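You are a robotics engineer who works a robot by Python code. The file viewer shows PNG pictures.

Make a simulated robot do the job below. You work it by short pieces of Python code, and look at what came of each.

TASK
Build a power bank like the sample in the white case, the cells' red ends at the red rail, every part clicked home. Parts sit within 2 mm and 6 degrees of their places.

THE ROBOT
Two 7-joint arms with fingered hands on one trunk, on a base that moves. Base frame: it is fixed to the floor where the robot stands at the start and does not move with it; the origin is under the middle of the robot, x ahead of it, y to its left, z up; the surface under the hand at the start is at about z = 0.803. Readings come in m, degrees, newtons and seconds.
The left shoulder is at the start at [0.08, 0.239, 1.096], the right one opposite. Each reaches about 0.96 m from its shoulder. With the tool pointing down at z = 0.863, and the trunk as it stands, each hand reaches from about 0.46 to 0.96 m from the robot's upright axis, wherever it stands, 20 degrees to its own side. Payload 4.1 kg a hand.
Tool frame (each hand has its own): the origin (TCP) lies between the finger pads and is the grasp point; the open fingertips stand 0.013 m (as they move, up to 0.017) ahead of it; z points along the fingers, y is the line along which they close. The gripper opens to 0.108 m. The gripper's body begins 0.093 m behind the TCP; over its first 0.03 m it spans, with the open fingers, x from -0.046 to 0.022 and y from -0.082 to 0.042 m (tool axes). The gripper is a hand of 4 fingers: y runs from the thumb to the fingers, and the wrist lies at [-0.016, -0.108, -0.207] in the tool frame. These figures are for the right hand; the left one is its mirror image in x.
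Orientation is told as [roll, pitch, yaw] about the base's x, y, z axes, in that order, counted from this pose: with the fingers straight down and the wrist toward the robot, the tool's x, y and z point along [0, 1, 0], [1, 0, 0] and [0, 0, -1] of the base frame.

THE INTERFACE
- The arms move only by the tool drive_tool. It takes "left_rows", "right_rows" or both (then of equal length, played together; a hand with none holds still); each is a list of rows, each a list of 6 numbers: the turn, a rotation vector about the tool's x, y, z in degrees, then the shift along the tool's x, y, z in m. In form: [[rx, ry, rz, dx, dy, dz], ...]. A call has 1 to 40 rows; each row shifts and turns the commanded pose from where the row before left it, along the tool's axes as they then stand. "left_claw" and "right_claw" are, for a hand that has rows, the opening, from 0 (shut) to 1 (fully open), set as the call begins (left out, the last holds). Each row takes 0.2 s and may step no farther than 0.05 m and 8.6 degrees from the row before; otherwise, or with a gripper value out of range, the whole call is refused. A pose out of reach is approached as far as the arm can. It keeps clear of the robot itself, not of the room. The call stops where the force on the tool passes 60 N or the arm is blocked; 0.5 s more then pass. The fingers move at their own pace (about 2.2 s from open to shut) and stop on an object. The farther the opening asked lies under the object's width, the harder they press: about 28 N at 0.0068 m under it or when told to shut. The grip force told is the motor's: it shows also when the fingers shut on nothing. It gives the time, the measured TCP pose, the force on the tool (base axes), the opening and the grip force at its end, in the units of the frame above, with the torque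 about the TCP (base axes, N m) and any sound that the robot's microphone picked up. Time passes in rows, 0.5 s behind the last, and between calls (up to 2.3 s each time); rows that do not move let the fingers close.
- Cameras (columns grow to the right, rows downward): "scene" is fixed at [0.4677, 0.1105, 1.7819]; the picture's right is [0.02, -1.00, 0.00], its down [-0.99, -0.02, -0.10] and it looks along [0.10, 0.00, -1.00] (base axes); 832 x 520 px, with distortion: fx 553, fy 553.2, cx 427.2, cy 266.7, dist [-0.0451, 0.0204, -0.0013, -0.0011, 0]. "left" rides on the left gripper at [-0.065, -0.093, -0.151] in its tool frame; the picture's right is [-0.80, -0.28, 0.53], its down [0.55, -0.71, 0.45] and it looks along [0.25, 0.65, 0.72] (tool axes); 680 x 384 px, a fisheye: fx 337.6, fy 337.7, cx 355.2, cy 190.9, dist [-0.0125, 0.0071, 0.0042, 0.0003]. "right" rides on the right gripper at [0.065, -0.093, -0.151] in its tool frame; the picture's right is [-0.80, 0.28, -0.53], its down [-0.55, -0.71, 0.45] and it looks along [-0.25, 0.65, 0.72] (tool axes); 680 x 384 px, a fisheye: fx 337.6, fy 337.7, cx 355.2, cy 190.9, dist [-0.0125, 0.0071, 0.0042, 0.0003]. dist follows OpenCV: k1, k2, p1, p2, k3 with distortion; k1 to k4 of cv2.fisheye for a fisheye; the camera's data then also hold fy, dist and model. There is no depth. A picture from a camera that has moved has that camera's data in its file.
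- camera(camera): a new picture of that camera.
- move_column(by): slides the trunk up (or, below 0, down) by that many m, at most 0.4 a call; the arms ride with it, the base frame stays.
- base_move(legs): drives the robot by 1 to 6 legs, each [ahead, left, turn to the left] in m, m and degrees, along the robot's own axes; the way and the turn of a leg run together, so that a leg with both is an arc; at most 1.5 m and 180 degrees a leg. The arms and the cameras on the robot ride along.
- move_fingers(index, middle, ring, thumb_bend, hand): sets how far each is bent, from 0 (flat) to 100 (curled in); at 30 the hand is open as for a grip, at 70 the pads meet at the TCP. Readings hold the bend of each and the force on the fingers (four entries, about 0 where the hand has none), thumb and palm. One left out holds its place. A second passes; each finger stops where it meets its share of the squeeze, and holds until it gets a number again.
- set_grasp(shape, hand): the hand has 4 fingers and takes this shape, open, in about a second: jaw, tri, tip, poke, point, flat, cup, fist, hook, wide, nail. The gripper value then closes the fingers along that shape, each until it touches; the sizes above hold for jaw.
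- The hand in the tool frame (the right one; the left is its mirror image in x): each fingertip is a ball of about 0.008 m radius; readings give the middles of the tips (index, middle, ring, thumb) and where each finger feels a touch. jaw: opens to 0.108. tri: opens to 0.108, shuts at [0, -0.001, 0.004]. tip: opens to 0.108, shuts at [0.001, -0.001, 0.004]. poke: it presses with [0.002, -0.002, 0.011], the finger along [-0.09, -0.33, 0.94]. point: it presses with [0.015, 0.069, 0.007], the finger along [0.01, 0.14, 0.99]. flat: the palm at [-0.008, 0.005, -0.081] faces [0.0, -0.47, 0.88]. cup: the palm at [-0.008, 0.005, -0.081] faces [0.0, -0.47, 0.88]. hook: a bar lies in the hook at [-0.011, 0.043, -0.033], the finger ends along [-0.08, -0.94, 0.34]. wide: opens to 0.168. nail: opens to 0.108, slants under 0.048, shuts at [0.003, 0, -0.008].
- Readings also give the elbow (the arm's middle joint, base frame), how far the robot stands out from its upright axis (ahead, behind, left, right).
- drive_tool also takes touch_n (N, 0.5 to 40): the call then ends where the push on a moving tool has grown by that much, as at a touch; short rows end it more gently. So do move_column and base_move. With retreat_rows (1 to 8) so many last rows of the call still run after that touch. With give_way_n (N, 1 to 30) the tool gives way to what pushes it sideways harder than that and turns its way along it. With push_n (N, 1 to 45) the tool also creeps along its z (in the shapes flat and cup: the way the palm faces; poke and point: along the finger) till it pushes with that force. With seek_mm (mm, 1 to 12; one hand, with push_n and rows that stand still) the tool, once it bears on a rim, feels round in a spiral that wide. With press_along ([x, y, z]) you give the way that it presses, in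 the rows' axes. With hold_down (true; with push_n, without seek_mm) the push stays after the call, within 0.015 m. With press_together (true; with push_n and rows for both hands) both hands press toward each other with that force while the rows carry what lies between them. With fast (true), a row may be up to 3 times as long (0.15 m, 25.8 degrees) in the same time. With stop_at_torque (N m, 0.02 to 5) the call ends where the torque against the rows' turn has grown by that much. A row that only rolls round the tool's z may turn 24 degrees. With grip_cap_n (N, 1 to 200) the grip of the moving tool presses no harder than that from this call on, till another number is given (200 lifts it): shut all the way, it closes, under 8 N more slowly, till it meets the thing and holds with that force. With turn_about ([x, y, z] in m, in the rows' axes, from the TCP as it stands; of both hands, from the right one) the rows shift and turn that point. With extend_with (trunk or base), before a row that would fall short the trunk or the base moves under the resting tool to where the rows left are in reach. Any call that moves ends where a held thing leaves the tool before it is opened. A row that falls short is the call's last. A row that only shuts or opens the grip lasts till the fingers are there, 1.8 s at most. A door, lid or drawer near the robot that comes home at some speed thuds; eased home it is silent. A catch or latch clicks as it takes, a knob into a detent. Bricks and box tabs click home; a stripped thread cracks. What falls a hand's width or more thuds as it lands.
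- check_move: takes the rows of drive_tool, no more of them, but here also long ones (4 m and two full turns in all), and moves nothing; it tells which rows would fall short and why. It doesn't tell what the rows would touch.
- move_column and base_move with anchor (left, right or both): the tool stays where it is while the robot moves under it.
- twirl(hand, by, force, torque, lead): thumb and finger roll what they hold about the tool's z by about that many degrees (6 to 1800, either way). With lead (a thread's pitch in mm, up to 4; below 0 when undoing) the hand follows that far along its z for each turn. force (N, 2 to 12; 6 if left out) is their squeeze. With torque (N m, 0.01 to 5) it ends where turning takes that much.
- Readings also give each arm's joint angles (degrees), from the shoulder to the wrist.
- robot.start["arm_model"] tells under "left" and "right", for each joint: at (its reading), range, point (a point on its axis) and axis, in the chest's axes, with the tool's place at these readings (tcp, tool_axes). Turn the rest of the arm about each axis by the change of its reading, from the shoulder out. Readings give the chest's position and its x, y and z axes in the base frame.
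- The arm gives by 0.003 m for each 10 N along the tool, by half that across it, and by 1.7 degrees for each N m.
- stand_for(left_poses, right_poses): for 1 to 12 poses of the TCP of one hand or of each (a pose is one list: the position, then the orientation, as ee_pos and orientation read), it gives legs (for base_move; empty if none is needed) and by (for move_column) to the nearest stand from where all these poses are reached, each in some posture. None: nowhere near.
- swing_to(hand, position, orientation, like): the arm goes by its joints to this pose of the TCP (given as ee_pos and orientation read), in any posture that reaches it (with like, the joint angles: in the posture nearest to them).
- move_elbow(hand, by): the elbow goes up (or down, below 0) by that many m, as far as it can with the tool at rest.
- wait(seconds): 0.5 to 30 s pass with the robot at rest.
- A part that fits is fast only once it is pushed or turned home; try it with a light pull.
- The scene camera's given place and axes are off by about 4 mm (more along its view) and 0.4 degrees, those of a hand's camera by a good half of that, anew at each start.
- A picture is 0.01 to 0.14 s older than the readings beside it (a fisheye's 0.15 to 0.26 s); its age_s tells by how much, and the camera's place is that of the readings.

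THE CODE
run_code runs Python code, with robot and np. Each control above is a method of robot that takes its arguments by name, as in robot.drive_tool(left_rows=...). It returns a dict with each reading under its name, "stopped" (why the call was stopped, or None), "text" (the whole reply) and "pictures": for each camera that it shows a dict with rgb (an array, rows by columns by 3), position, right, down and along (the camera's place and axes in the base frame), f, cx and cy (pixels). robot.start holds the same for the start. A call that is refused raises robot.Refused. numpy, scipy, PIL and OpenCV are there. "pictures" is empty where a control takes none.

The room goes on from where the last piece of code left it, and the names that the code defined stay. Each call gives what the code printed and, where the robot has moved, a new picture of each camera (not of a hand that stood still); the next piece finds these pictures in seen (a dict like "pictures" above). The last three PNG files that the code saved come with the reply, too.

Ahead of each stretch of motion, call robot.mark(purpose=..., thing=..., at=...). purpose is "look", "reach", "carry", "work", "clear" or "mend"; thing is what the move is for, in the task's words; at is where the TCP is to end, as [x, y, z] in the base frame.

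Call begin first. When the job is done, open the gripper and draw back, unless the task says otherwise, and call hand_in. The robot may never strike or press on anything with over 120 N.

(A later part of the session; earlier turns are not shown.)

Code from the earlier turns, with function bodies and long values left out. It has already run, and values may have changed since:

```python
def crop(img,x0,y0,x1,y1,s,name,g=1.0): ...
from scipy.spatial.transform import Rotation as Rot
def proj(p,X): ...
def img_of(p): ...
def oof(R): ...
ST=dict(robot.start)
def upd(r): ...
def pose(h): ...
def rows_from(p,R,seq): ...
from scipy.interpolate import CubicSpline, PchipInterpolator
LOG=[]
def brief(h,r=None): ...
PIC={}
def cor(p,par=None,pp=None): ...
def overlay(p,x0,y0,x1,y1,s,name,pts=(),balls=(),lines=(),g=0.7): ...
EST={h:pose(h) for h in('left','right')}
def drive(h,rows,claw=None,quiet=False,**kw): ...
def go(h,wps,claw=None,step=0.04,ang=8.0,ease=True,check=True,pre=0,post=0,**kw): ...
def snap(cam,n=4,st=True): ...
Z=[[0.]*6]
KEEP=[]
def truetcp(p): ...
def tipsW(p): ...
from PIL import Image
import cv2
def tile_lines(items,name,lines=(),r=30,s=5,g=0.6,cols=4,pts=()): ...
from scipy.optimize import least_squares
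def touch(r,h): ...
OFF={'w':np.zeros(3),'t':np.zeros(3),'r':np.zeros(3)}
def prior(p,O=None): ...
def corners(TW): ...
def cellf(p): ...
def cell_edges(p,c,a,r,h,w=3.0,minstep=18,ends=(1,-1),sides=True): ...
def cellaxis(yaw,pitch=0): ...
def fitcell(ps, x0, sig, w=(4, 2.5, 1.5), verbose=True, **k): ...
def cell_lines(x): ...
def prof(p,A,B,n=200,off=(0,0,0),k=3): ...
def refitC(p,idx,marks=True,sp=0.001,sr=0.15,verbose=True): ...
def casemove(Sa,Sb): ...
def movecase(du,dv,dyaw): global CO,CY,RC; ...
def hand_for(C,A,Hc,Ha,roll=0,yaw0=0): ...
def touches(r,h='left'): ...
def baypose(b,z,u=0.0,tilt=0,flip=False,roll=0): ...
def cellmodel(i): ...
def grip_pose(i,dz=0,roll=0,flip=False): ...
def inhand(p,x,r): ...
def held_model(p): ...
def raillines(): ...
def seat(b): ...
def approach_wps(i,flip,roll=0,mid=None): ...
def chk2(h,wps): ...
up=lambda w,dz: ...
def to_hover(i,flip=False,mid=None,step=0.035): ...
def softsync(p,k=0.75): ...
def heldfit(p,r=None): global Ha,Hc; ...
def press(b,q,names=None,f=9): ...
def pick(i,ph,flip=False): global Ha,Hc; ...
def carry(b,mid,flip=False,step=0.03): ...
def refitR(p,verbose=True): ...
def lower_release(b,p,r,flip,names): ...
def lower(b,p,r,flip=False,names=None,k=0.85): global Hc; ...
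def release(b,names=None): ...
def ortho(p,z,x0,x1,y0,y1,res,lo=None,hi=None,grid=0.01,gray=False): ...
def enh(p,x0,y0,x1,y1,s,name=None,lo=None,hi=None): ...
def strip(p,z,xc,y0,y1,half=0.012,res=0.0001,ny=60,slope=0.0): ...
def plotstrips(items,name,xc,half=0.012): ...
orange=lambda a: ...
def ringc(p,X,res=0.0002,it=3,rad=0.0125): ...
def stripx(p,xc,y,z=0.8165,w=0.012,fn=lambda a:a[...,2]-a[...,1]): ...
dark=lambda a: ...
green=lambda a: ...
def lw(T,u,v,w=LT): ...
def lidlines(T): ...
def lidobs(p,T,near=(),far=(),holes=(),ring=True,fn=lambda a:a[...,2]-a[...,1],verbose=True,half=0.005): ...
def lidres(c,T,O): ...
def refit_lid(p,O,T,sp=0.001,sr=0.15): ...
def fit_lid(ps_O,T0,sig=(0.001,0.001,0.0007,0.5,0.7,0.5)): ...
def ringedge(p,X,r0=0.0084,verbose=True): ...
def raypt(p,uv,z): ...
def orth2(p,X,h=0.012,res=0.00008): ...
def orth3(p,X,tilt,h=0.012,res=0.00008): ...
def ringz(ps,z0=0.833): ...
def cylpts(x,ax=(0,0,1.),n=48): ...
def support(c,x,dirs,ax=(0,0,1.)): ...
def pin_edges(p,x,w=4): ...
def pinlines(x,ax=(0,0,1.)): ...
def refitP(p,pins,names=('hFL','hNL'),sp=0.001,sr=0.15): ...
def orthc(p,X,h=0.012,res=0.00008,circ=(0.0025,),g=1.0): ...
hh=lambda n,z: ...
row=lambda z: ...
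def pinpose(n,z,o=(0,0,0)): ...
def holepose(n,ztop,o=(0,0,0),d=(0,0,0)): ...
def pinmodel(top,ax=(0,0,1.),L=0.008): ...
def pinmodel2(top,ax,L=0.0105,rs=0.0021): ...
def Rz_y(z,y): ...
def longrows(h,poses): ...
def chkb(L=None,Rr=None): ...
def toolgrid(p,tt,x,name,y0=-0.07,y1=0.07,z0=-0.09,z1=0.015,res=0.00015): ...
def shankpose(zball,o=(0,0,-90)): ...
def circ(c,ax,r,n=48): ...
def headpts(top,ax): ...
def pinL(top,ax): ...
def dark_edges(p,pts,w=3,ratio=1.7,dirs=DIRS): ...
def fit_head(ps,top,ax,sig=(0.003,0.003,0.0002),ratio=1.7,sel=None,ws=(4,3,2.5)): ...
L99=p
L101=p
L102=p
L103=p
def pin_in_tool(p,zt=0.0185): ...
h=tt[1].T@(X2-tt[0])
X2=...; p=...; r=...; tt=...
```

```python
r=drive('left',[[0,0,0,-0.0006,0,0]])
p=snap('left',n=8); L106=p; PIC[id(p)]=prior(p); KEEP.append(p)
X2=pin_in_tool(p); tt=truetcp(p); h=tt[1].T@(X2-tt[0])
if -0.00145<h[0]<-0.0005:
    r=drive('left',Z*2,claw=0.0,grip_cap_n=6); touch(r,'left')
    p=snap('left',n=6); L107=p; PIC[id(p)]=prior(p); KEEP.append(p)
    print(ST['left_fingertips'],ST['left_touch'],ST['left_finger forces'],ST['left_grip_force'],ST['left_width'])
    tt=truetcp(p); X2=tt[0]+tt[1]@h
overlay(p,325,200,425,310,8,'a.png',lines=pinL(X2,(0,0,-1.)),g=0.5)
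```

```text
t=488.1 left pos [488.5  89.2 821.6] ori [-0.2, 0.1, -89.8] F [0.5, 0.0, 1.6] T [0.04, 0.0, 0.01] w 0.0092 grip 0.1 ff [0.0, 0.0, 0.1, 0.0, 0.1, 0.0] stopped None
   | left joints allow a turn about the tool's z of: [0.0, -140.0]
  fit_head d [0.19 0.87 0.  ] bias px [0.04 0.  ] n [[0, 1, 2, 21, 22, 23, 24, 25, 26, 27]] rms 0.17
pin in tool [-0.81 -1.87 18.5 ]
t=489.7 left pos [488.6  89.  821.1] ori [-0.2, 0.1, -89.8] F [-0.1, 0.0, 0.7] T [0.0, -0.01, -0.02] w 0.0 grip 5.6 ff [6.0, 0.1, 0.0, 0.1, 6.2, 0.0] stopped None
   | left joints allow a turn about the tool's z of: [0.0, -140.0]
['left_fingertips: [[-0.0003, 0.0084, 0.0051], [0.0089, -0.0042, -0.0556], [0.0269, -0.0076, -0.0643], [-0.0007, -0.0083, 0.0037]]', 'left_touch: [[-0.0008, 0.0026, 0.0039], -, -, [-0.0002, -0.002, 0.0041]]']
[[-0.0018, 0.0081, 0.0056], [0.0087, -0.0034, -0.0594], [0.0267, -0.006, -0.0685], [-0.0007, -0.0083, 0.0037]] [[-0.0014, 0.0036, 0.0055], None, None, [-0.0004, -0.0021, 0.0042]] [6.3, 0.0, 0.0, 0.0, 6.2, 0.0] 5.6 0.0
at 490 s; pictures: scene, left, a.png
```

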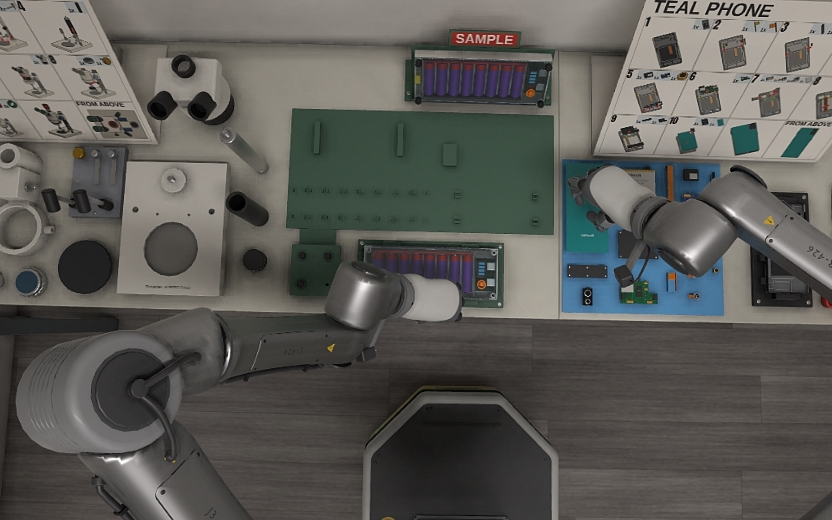

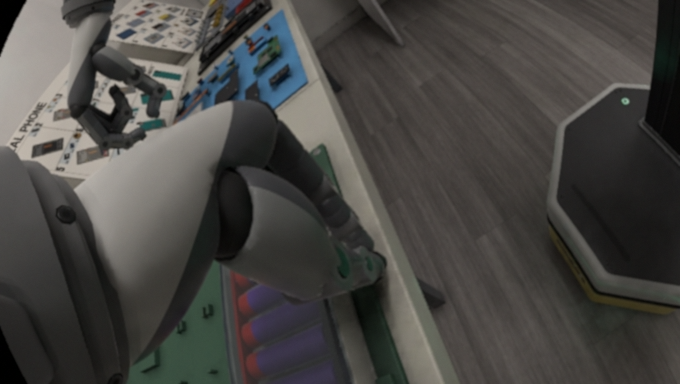

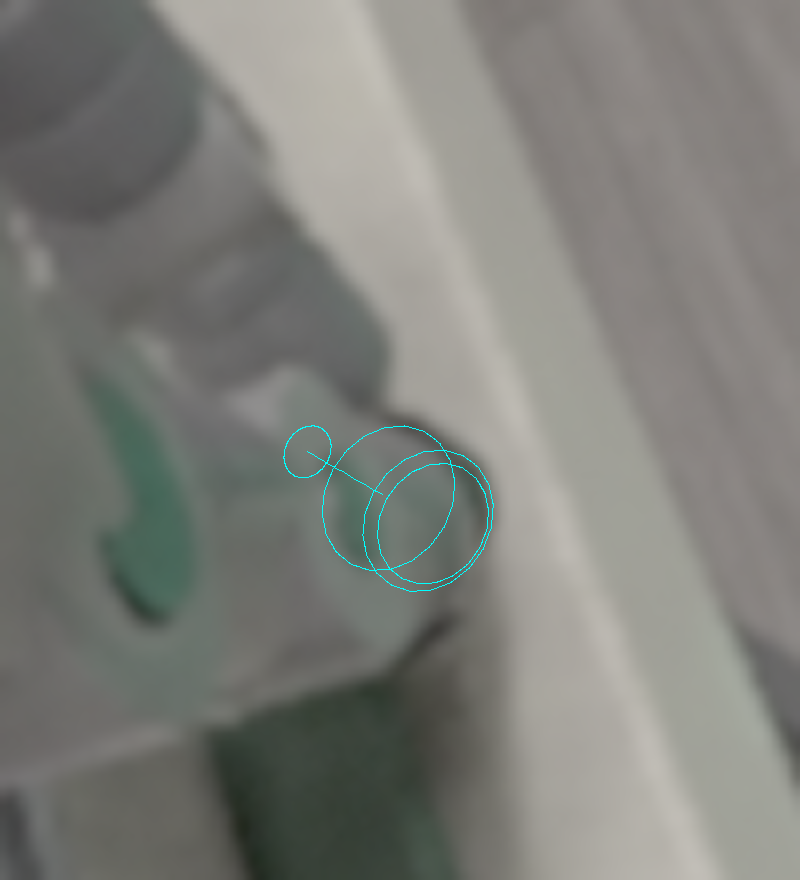

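```python
robot.mark(purpose='mend',thing='pin',at=[0.66,0.06,0.868])
p0,R0=EST['left']; o0=tuple(oof(R0))
r=go('left',[(p0+[0,0,0.016],o0),(p0+[0.006,0,0.038],o0),(p0+[0.04,-0.004,0.044],o0),(np.array([0.66,0.06,0.868]),o0)],step=0.014); touch(r,'left')
p=snap('left',n=6); L108=p; PIC[id(p)]=prior(p); KEEP.append(p)
print(ST['left_fingertips'],ST['left_touch'],ST['left_finger forces'])
tt=truetcp(p); X2=tt[0]+tt[1]@h
overlay(p,325,200,425,310,8,'a.png',lines=pinL(X2,tt[1][:,2]),g=0.5)
R=snap('right',n=6); R108=R; refitR(R); tile_lines([(R,X2+[0,0,0.006])],'b.png',lines=pinL(X2,tt[1][:,2]),r=30,s=10,g=0.6)
```

```text
t=494.0 left pos [658.7  62.2 867.5] ori [0.0, 0.1, -89.9] F [-0.1, -0.9, -0.4] T [0.01, 0.02, 0.02] w 0.0 grip 5.6 ff [6.8, 0.1, 0.1, 0.0, 6.7, 0.1] stopped None
   | left joints allow a turn about the tool's z of: [290.0, -230.0]
['left_fingertips: [[-0.0011, 0.0066, 0.0052], [0.0095, -0.0029, -0.0625], [0.0267, -0.0055, -0.0705], [-0.0007, -0.0083, 0.0037]]', 'left_touch: [[-0.0009, 0.0018, 0.0039], -, -, [-0.0018, -0.0022, 0.0036]]']
[[-0.0011, 0.0066, 0.0052], [0.0095, -0.0029, -0.0625], [0.0267, -0.0055, -0.0705], [-0.0007, -0.0083, 0.0037]] [[-0.0009, 0.0027, 0.0038], None, None, [-0.001, -0.0016, 0.0045]] [6.8, 0.1, 0.0, 0.0, 6.7, 0.1]
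hFR 1.39 -0.22 0.98; hNR 2.04 -0.21 0.99; p7 no 0.47407165
at 495 s; pictures: scene, left, a.png, b.png
```

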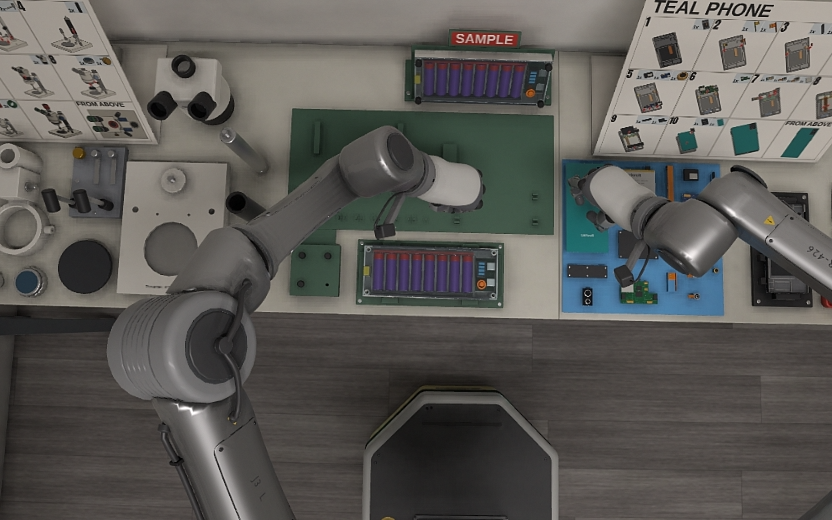

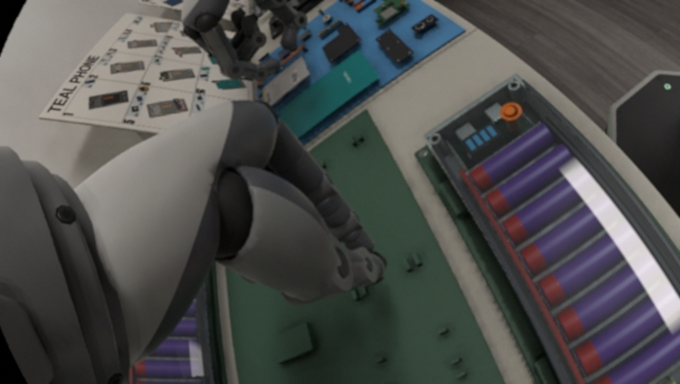

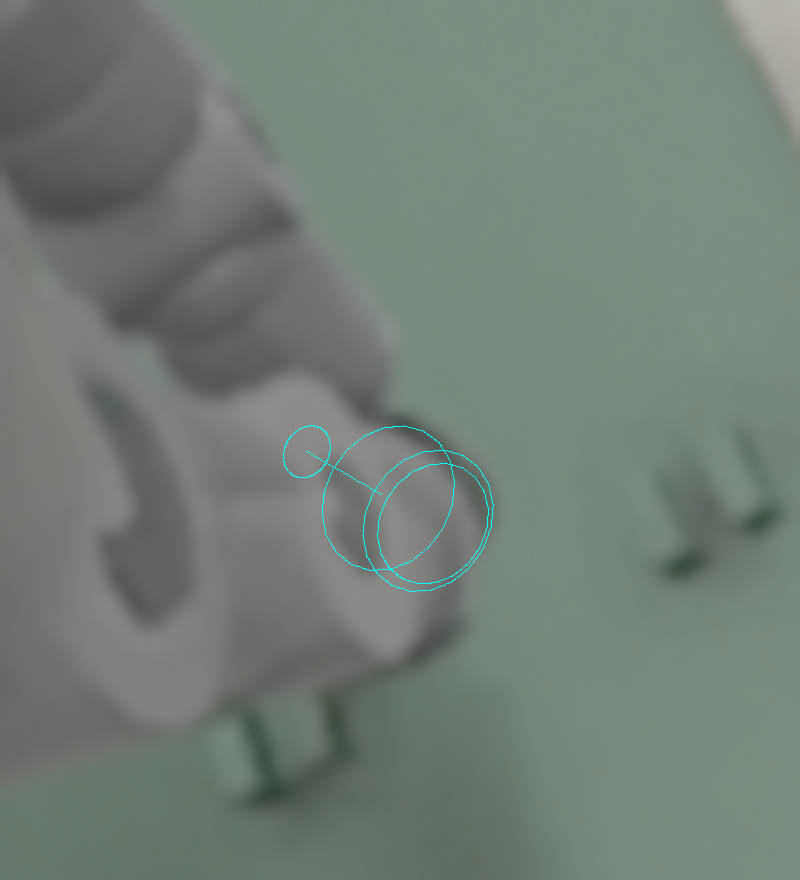

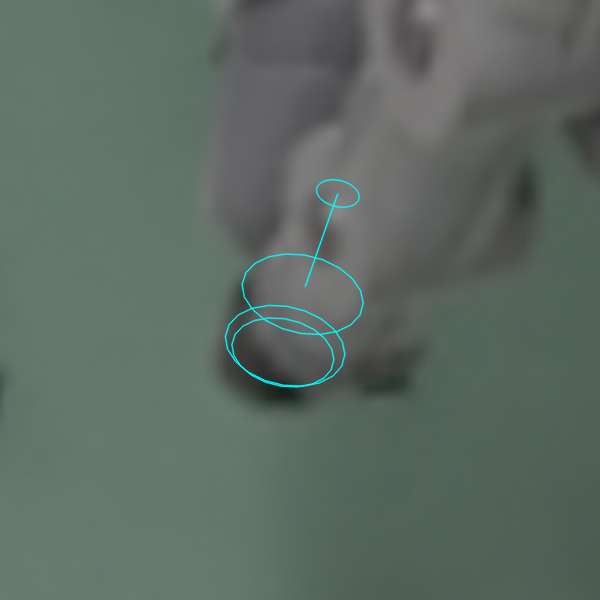

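```python
from scipy.spatial.transform import Slerp
def spath(h,wps,n):
    """n poses through waypoints [(pos,R,t)] with ease in/out"""
    p,R=EST[h]; ts=[0]+[w[2] for w in wps]; P=PchipInterpolator(ts,np.array([p]+[w[0] for w in wps])); S_=Slerp(ts,Rot.from_matrix([R]+[w[1] for w in wps]))
    w=np.ones(n); w[0]=0.4; w[1]=0.8; w[-1]=0.3; w[-2]=0.7; u=np.clip(np.cumsum(w)/w.sum(),0,1)
    seq=[(P(t),S_(t).as_matrix()) for t in u]; return rows_from(p,R,seq),seq
def drive2(L,Rr,**kw):
    r=upd(robot.drive_tool(left_rows=L,right_rows=Rr,**kw)); LOG.append(r['text'])
    for h,rows in (('left',L),('right',Rr)):
        if r['stopped']: EST[h]=pose(h)
        else:
            p,R=EST[h]
            for w in rows: p=p+R@np.array(w[3:]); R=R@Rot.from_rotvec(w[:3],degrees=True).as_matrix()
            EST[h]=(p,R)
        brief(h,r)
    return r
HO=np.array([0.70,0.0,0.925])
RL=Rz_y((0,-1,0),(1,0,0)); RR=Rz_y((0,1,0),(0,0,-1))
hL=np.array([-0.001,0.0,0.0185]); HR=np.array([0.0022,0,-0.0113])
pl=HO-RL@hL; pr_=HO-RR@HR-np.array([0,0.030,0])
n=22
SL=Slerp([0,1],Rot.from_matrix([EST['left'][1],RL])); SR=Slerp([0,1],Rot.from_matrix([EST['right'][1],RR]))
rowsL,seqL=spath('left',[(np.array([0.685,0.035,0.912]),SL(0.5).as_matrix(),0.5),(pl,RL,1.0)],n)
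rowsR,seqR=spath('right',[(np.array([0.68,-0.11,0.925]),SR(0.5).as_matrix(),0.5),(pr_,RR,1.0)],n)
print(max(np.linalg.norm(r_[:3]) for r_ in rowsL),max(np.linalg.norm(r_[:3]) for r_ in rowsR))
for nm,seq,sx in (('L',seqL,-1),('R',seqR,1)):
    box=np.array([[sx*a,b,c] for a in (-0.051,0.025) for b in (-0.07,0.06) for c in (-0.14,-0.02)])
    for (P,R_) in seq[3::3]: print(nm,P.round(3),'cam',(P+R_@[sx*0.065,-0.093,-0.151]).round(3),'wrist',(P+R_@[-sx*0.016,-0.108,-0.207]).round(3),'low',(P+box@R_.T)[:,2].min().round(3))
print(robot.check_move(left_rows=rowsL,right_rows=rowsR)['text'])
```

```text
5.940594059405966 7.02407774180849
L [0.669 0.051 0.886] cam [0.613 0.161 1.029] wrist [0.697 0.201 1.064] low 0.883
L [0.677 0.044 0.9  ] cam [0.624 0.168 1.032] wrist [0.704 0.227 1.043] low 0.877
L [0.683 0.037 0.91 ] cam [0.63  0.175 1.028] wrist [0.697 0.246 1.013] low 0.87
L [0.689 0.031 0.916] cam [0.629 0.178 1.018] wrist [0.678 0.256 0.98 ] low 0.864
L [0.694 0.026 0.92 ] cam [0.624 0.178 1.007] wrist [0.651 0.254 0.948] low 0.864
L [0.698 0.021 0.923] cam [0.615 0.174 0.996] wrist [0.616 0.241 0.922] low 0.868
L [0.7   0.018 0.924] cam [0.607 0.169 0.989] wrist [0.592 0.225 0.908] low 0.873
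R [ 0.664 -0.142  0.906] cam [ 0.594 -0.14   1.081] wrist [ 0.618 -0.23   1.118] low 0.903
R [ 0.671 -0.13   0.918] cam [ 0.645 -0.14   1.105] wrist [ 0.654 -0.237  1.126] low 0.893
R [ 0.678 -0.115  0.925] cam [ 0.692 -0.147  1.11 ] wrist [ 0.681 -0.245  1.119] low 0.88
R [ 0.684 -0.097  0.925] cam [ 0.731 -0.159  1.097] wrist [ 0.697 -0.253  1.099] low 0.867
R [ 0.69  -0.072  0.925] cam [ 0.756 -0.169  1.073] wrist [ 0.701 -0.251  1.074] low 0.859
R [ 0.695 -0.041  0.925] cam [ 0.766 -0.172  1.041] wrist [ 0.693 -0.24   1.049] low 0.86
R [ 0.698 -0.019  0.925] cam [ 0.763 -0.17   1.018] wrist [ 0.682 -0.226  1.033] low 0.865
every row is in reach
left fingertips at the last pose, as now bent (base frame): [[0.707, 0.016, 0.924], [0.696, 0.084, 0.914], [0.694, 0.092, 0.896], [0.692, 0.017, 0.924]]
right fingertips at the last pose, as now bent (base frame): [[0.701, -0.028, 0.91], [0.69, -0.072, 0.929], [0.672, -0.081, 0.933], [0.7, -0.029, 0.94]]
at 495 s; pictures: scene
```

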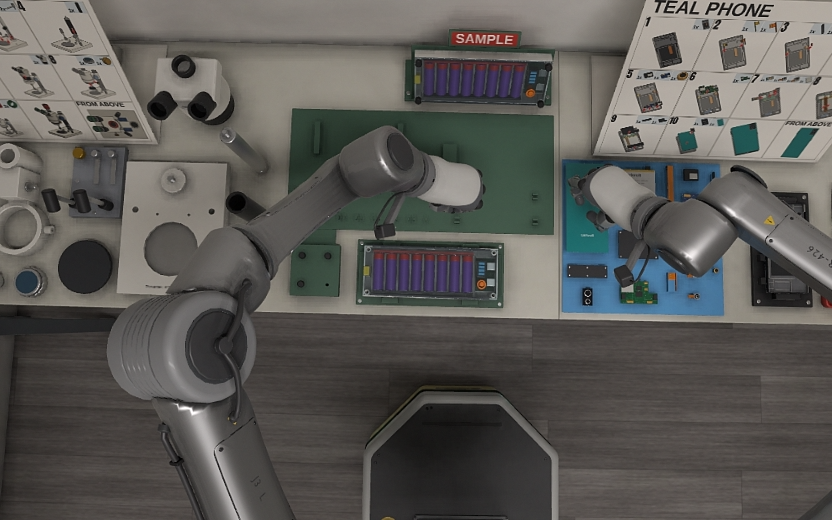

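```python
AM=robot.start['arm_model']
def fk(h,q):
    m=AM[h]; R=np.eye(3); t=np.zeros(3); pts=[]
    for a,p0,q0,qq in zip(m['axis'],m['point'],m['at'],q):
        p0=np.array(p0); pts.append(R@p0+t); Rj=Rot.from_rotvec(np.array(a)*np.radians(qq-q0)).as_matrix(); t=t+R@(p0-Rj@p0); R=R@Rj
    C=np.array(ST['chest position']); A=np.array(ST['chest axes']).T
    return C+A@(R@np.array(m['tcp'])+t),A@R@np.array(m['tool_axes']).T,[C+A@x for x in pts]
for h in ('left','right'):
    P,R_,pts=fk(h,ST[h+'_joint angles']); print(h,ST[h+'_joint angles'],P.round(3),np.round(oof(R_),1),pts[3].round(3),ST[h+'_elbow'])
def iktrack(h,seq,wl=0.0):
    q=np.array(ST[h+'_joint angles'],float); rg=np.array(AM[h]['range']); out=[]
    for P,R_ in seq:
        q0=q.copy()
        def fun(x):
            a,b,_=fk(h,x); return np.r_[(a-P)*1000,np.degrees(Rot.from_matrix(b@R_.T).as_rotvec())*5,(x-q0)*0.02,wl*((x-rg.mean(1))/(rg[:,1]-rg[:,0])*2)**3]
        q=least_squares(fun,np.clip(q,rg[:,0]+0.1,rg[:,1]-0.1),bounds=(rg[:,0],rg[:,1])).x; out.append((q.copy(),fk(h,q)[2]))
    return out
for h,seq in (('left',seqL),('right',seqR)):
    for wl in (0,0.5):
        o=iktrack(h,seq,wl)
        for q,pts in o[7::7]: print(h,wl,q.round(0),'elbow',pts[3].round(3),'j6',pts[5].round(3),'j7',pts[6].round(3))
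```

```text
left [109.8, 41.9, -137.5, 84.4, 10.4, 37.2, 78.1] [0.655 0.062 0.87 ] [  0.2   0.2 -89.9] [0.435 0.334 1.258] [0.436, 0.3386, 1.2602]
right [94.5, 64.1, -99.2, 95.4, -87.3, 34.7, -161.5] [ 0.653 -0.154  0.892] [ 0.1 -0.6 34.5] [ 0.377 -0.475  1.209] [0.3745, -0.4731, 1.2099]
left 0 [  98.   46. -128.   79.   32.   45.   90.] elbow [0.439 0.378 1.195] j6 [0.703 0.235 1.034] j7 [0.706 0.186 1.008]
left 0 [  84.   52. -110.   91.   59.   33.   91.] elbow [0.42  0.434 1.126] j6 [0.661 0.256 0.958] j7 [0.677 0.204 0.949]
left 0 [ 74.  54. -94. 105. 113.  29.  61.] elbow [0.406 0.454 1.084] j6 [0.592 0.225 0.908] j7 [0.625 0.182 0.908]
left 0.5 [  92.   48. -117.   77.   18.   44.  100.] elbow [0.436 0.399 1.164] j6 [0.703 0.235 1.034] j7 [0.706 0.186 1.008]
left 0.5 [ 73.  53. -94.  88.  37.  28. 105.] elbow [0.405 0.452 1.072] j6 [0.661 0.256 0.958] j7 [0.677 0.204 0.949]
left 0.5 [ 39.  40. -47. 101.  44.  -6. 101.] elbow [0.326 0.439 0.88 ] j6 [0.592 0.225 0.908] j7 [0.625 0.182 0.908]
right 0 [  91.   57.  -96.   75.  -57.   53. -146.] elbow [ 0.407 -0.444  1.182] j6 [ 0.664 -0.24   1.125] j7 [ 0.674 -0.217  1.076]
right 0 [  85.   52.  -96.   68.  -36.   58. -118.] elbow [ 0.423 -0.43   1.141] j6 [ 0.701 -0.253  1.083] j7 [ 0.701 -0.219  1.039]
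right 0 [ 80.  50. -95.  75. -21.  46. -88.] elbow [ 0.425 -0.428  1.108] j6 [ 0.682 -0.226  1.033] j7 [ 0.682 -0.182  1.   ]
right 0.5 [  87.   57.  -88.   75.  -63.   57. -144.] elbow [ 0.408 -0.449  1.161] j6 [ 0.664 -0.24   1.125] j7 [ 0.674 -0.217  1.076]
right 0.5 [  79.   51.  -84.   66.  -46.   63. -113.] elbow [ 0.422 -0.434  1.11 ] j6 [ 0.701 -0.253  1.083] j7 [ 0.701 -0.219  1.039]
right 0.5 [ 73.  49. -81.  72. -35.  51. -80.] elbow [ 0.42  -0.431  1.069] j6 [ 0.682 -0.226  1.033] j7 [ 0.682 -0.182  1.   ]
at 495 s; pictures: none, as the robot has not moved
```

```python
robot.mark(purpose='mend',thing='pin',at=[float(x) for x in pl])
r=drive2(rowsL,rowsR,right_claw=0.2); touch(r,'left'); print(r['right_fingertips'],r['left_elbow'],r['right_elbow'])
p=snap('left',n=6); L109=p; PIC[id(p)]=prior(p); KEEP.append(p)
R=snap('right',n=6); R109=R; KEEP.append(R)
print(OFF)
tt=truetcp(p); top=tt[0]+tt[1]@hL
overlay(R,230,170,400,330,5,'a.png',lines=pinL(top,tt[1][:,2]),balls=[(t,0.0075) for t in list(tipsW(p)[[0,3]])+list(tipsW(R)[[0,3]])],g=0.55)
overlay(p,310,170,480,340,5,'b.png',lines=pinL(top,tt[1][:,2]),balls=[(t,0.0075) for t in list(tipsW(p)[[0,3]])+list(tipsW(R)[[0,3]])],g=0.55)
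```

```text
t=500.0 left pos [699.7  20.8 922.8] ori [-90.1, 0.1, 0.2] F [-0.4, 0.2, -0.9] T [-0.01, 0.03, 0.01] w 0.0 grip 6.2 ff [6.6, 0.1, 0.1, 0.0, 6.6, 0.0] stopped None
   | left joints allow a turn about the tool's z of: [110.0, -160.0]
   | right joints allow a turn about the tool's z of: [70.0, -90.0]
t=500.0 right pos [699.6 -20.6 925.2] ori [157.2, 89.5, 66.7] F [-0.7, -0.1, -0.2] T [-0.03, 0.0, -0.02] w 0.02 grip 0.1 ff [0.0, 0.1, 0.0, 0.0, 0.0, 0.0] stopped None
   | left joints allow a turn about the tool's z of: [110.0, -160.0]
   | right joints allow a turn about the tool's z of: [70.0, -90.0]
['left_fingertips: [[-0.0011, 0.0066, 0.0052], [0.0095, -0.0029, -0.0625], [0.0267, -0.0055, -0.0705], [-0.0007, -0.0083, 0.0037]]', 'left_touch: [[-0.001, 0.002, 0.004], -, -, [-0.0008, -0.0018, 0.0045]]']
[[0.0028, 0.0193, -0.0071], [-0.0087, -0.0043, -0.0508], [-0.0268, -0.0079, -0.0599], [0.0001, -0.0189, -0.0077]] [0.3127, 0.426, 0.8516] [0.4201, -0.4318, 1.1106]
{'w': array([ 0.0003, -0.0005,  0.0002]), 't': array([-0.0008,  0.0009, -0.0002]), 'r': array([0.0018, 0.0012, 0.0005])}
at 501 s; pictures: scene, right, left, a.png, b.png
```

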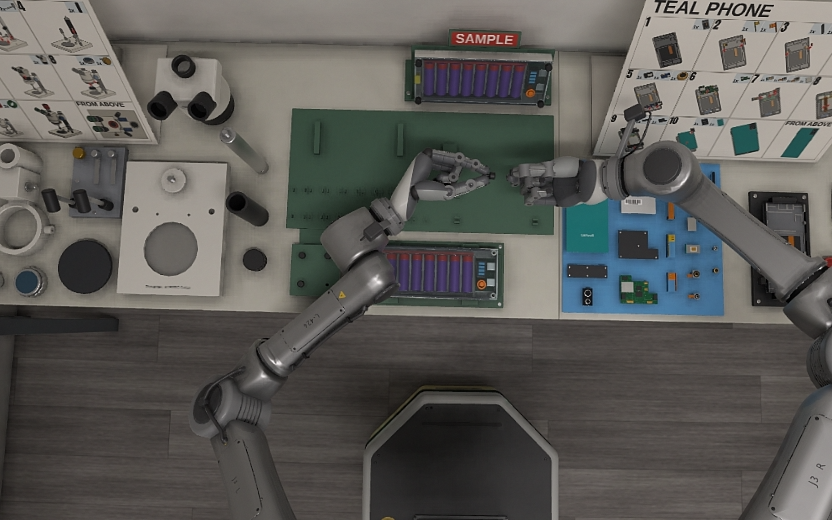

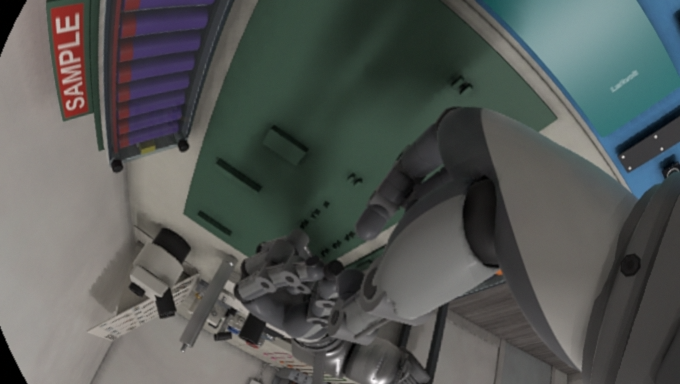

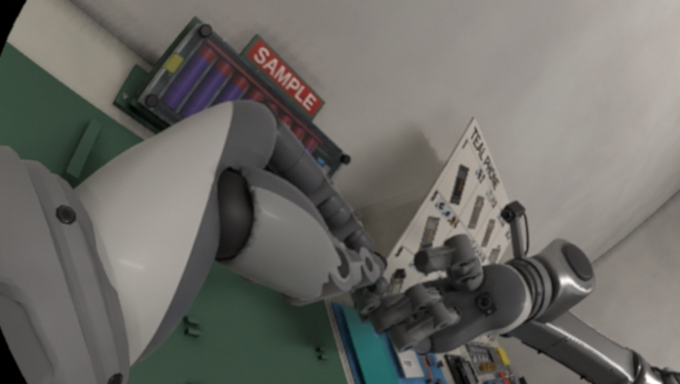

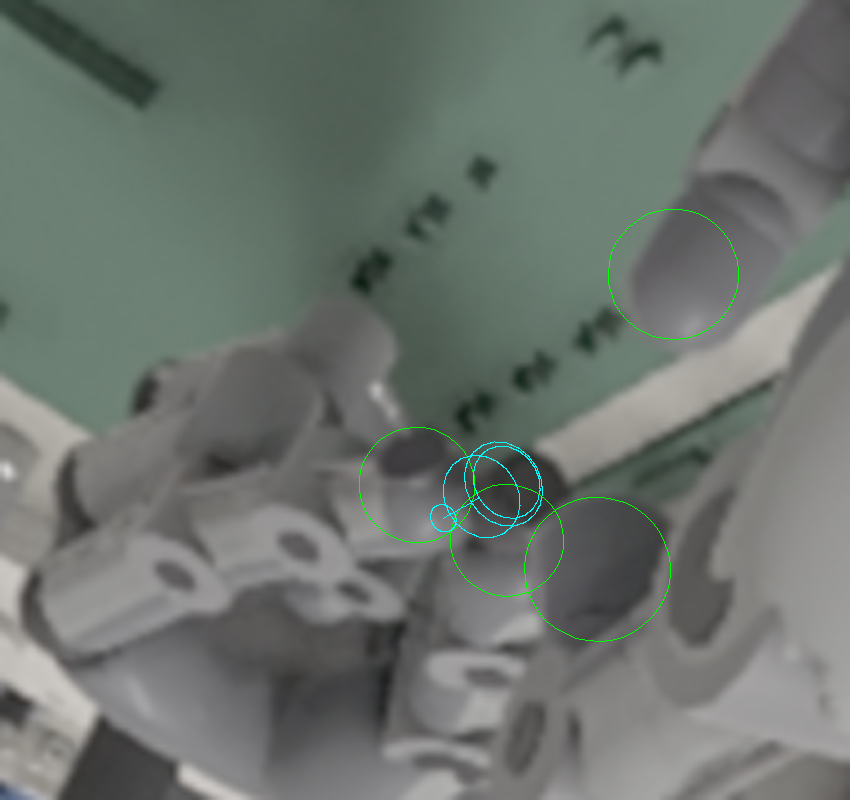

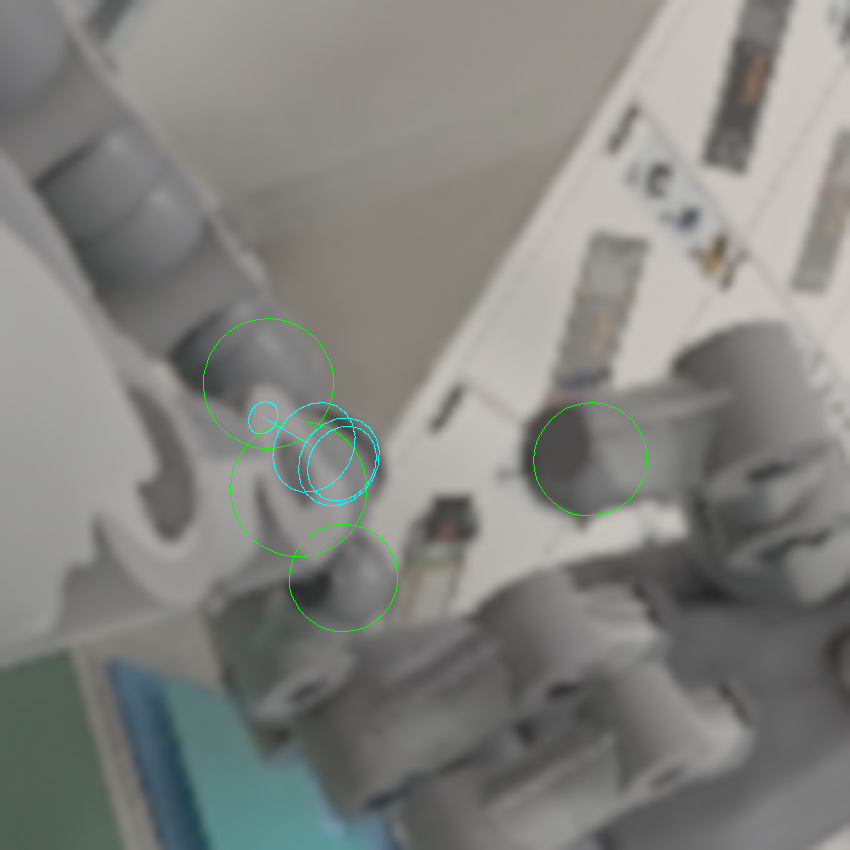

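```python
S=snap('scene',n=8); S109=S
ax=tt[1][:,2]
def tiles3(ps,X,lines,name,r=(22,22,14),px=440,g=0.5):
    ims=[]
    for ln in ((),lines):
        row=[]
        for pp,rr in zip(ps,r):
            tile_lines([(pp,X)],'t.png',lines=ln,r=rr,s=int(px/2/rr)+1,g=g,cols=1); row.append(cv2.resize(np.array(Image.open('t.png')),(px,px),interpolation=cv2.INTER_AREA))
        ims.append(np.hstack(row))
    Image.fromarray(np.vstack(ims)).save(name)
tiles3([R,p,S],top-0.004*ax,pinL(top,ax),'a.png',px=400)
print(top,tipsW(R)[[0,3]])
```

```text
[0.7007 0.0034 0.9234] [[ 0.7024 -0.0281  0.906 ]
 [ 0.6995 -0.0289  0.9441]]
at 502 s; pictures: scene, t.png, a.png
```

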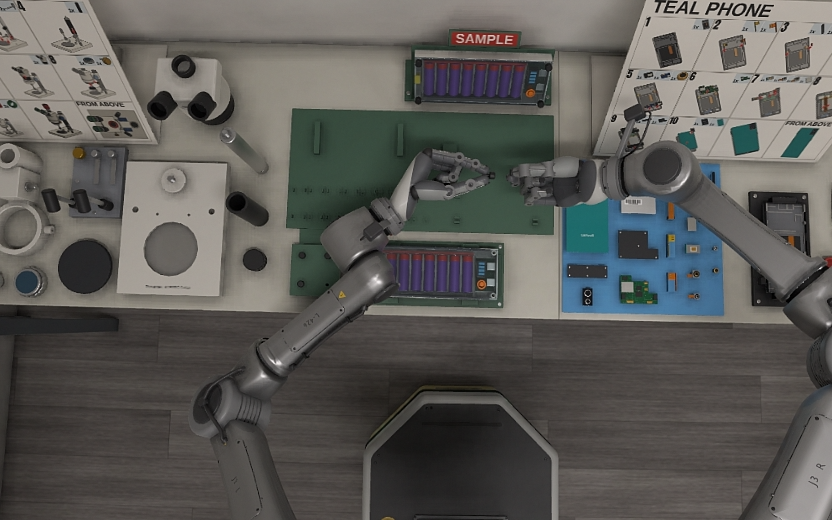

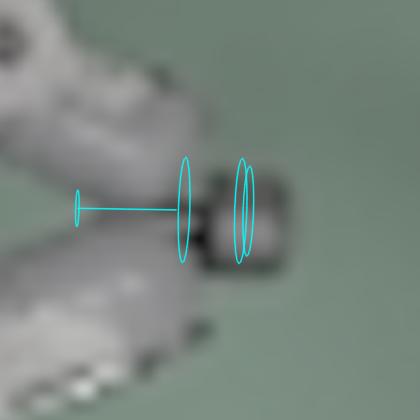

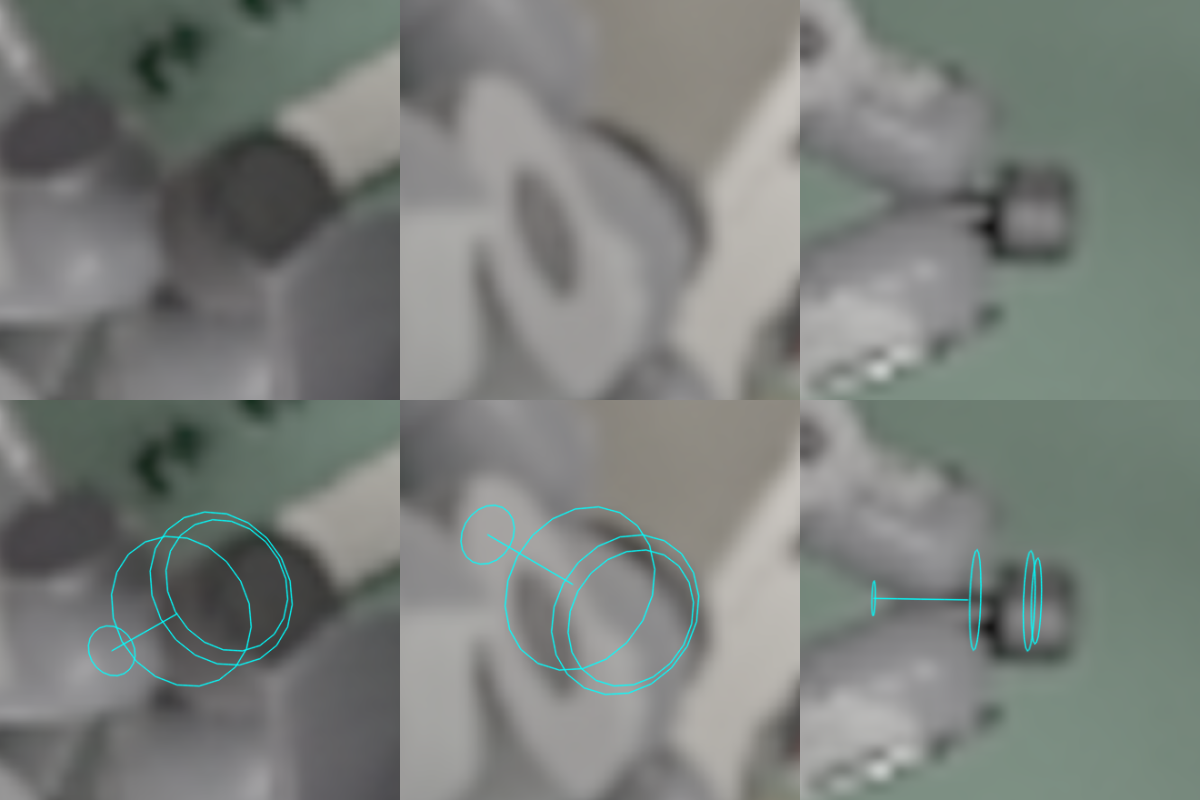

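```python
Xc=top-0.004*ax
uS=proj(cor(S),Xc)+np.array([5.1,0.9]); uR=proj(cor(R),Xc)+np.array([7.5,-0.55])
def tri2(obs,X0):
    s=least_squares(lambda X:np.concatenate([proj(cor(pp),X)-uv for pp,uv in obs]),X0,x_scale=1e-3); print('tri',(s.x*1000).round(1),s.fun.round(2)); return s.x
TOP=tri2([(S,uS),(R,uR)],top)
tr=truetcp(R); print('in right tool',(tr[1].T@(TOP-tr[0])*1000).round(1),'tcp',tr[0])
twR=tipsW(R)
overlay(S,470,150,560,205,12,'a.png',lines=pinL(TOP,ax),balls=[(twR[0],0.0075),(twR[3],0.0075)]+[(t,0.0075) for t in tipsW(p)[[0,3]]],pts=[tr[0]],g=0.6)
crop(img_of(S),470,150,560,205,12,'b.png',g=0.6)
overlay(p,400,235,460,290,12,'c.png',balls=[(twR[3],0.0075)],g=0.55)
```

```text
tri [699.1  -0.6 924.5] [-0.01 -0.02  0.01  0.  ]
in right tool [-0.5  0.9 20.5] tcp [ 0.6995 -0.0211  0.9253]
at 502 s; pictures: a.png, b.png, c.png
```

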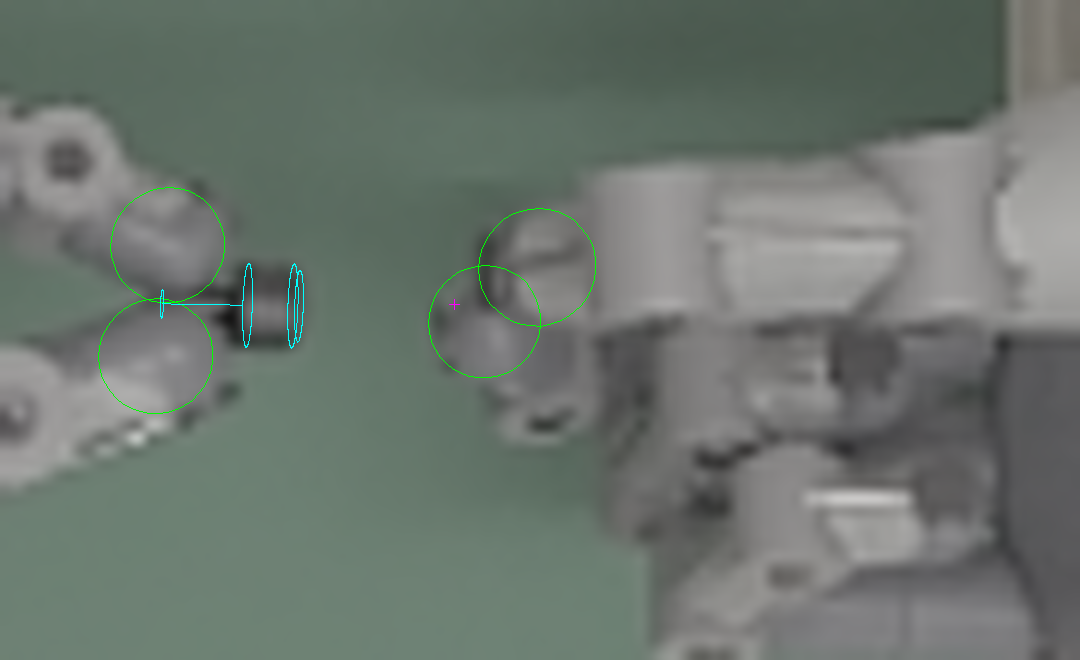

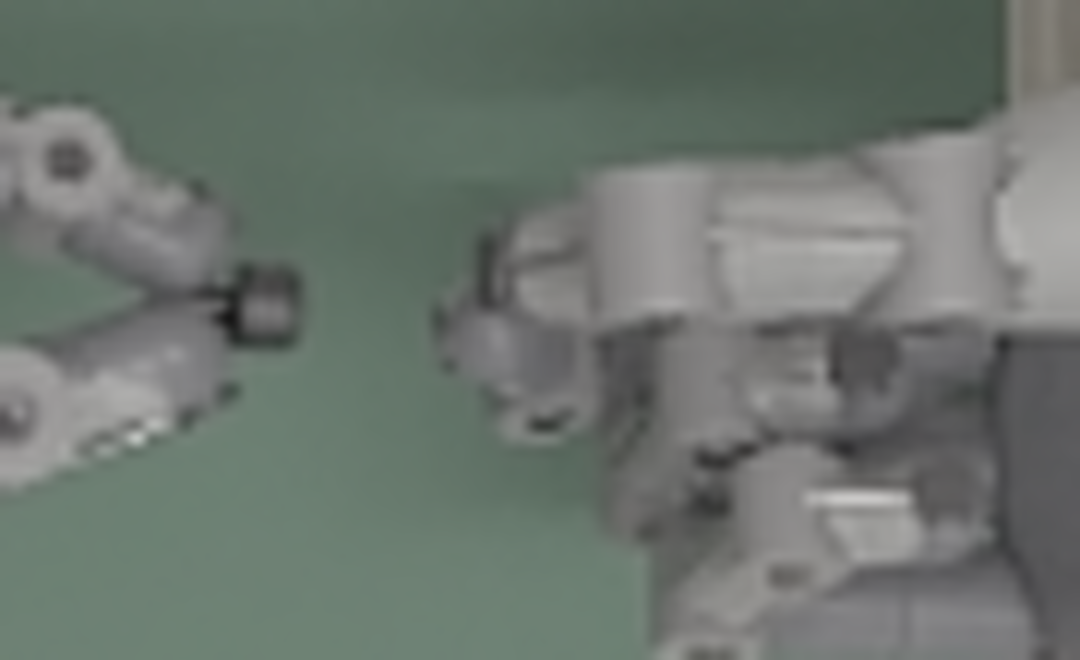

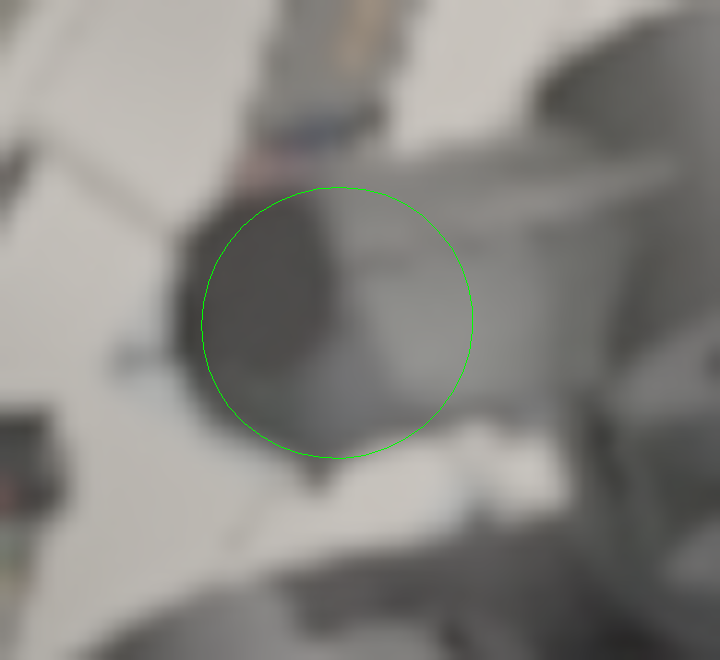

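```python
r=drive('right',[[0,0,0,-0.0012,0.0004,0.006],[0,0,0,-0.0012,0.0004,0.008],[0,0,0,-0.0003,0.0001,0.005],[0,0,0,0,0,0.002]],touch_n=1.5); touch(r,'left')
R=snap('right',n=6); R110=R; KEEP.append(R); S=snap('scene',n=8)
tr=truetcp(R); print('in right tool',(tr[1].T@(TOP-tr[0])*1000).round(1),'tcp',tr[0]); twR=tipsW(R)
overlay(R,305,200,395,300,8,'a.png',lines=pinL(TOP,ax),balls=[(twR[0],0.0075),(twR[3],0.0075)],g=0.5)
overlay(S,470,150,560,205,12,'b.png',lines=pinL(TOP,ax),balls=[(twR[0],0.0075),(twR[3],0.0075)],pts=[tr[0]],g=0.6)
```

```text
t=502.8 right pos [695.8  -0.4 924.2] ori [150.6, 89.5, 60.2] F [0.5, 0.2, 0.5] T [0.0, 0.01, -0.02] w 0.02 grip 0.0 ff [0.0, 0.1, 0.1, 0.0, 0.0, 0.0] stopped None
   | right joints allow a turn about the tool's z of: [70.0, -90.0]
['left_fingertips: [[-0.0005, 0.0082, 0.0049], [0.0086, -0.0023, -0.0643], [0.0267, -0.0055, -0.0705], [-0.0007, -0.0083, 0.0037]]', 'left_touch: [[-0.0013, 0.0035, 0.0044], -, -, [-0.0007, -0.0019, 0.0034]]']
in right tool [ 3.2 -0.2  0.1] tcp [ 0.6959 -0.0007  0.9243]
at 504 s; pictures: scene, right, a.png, b.png
```

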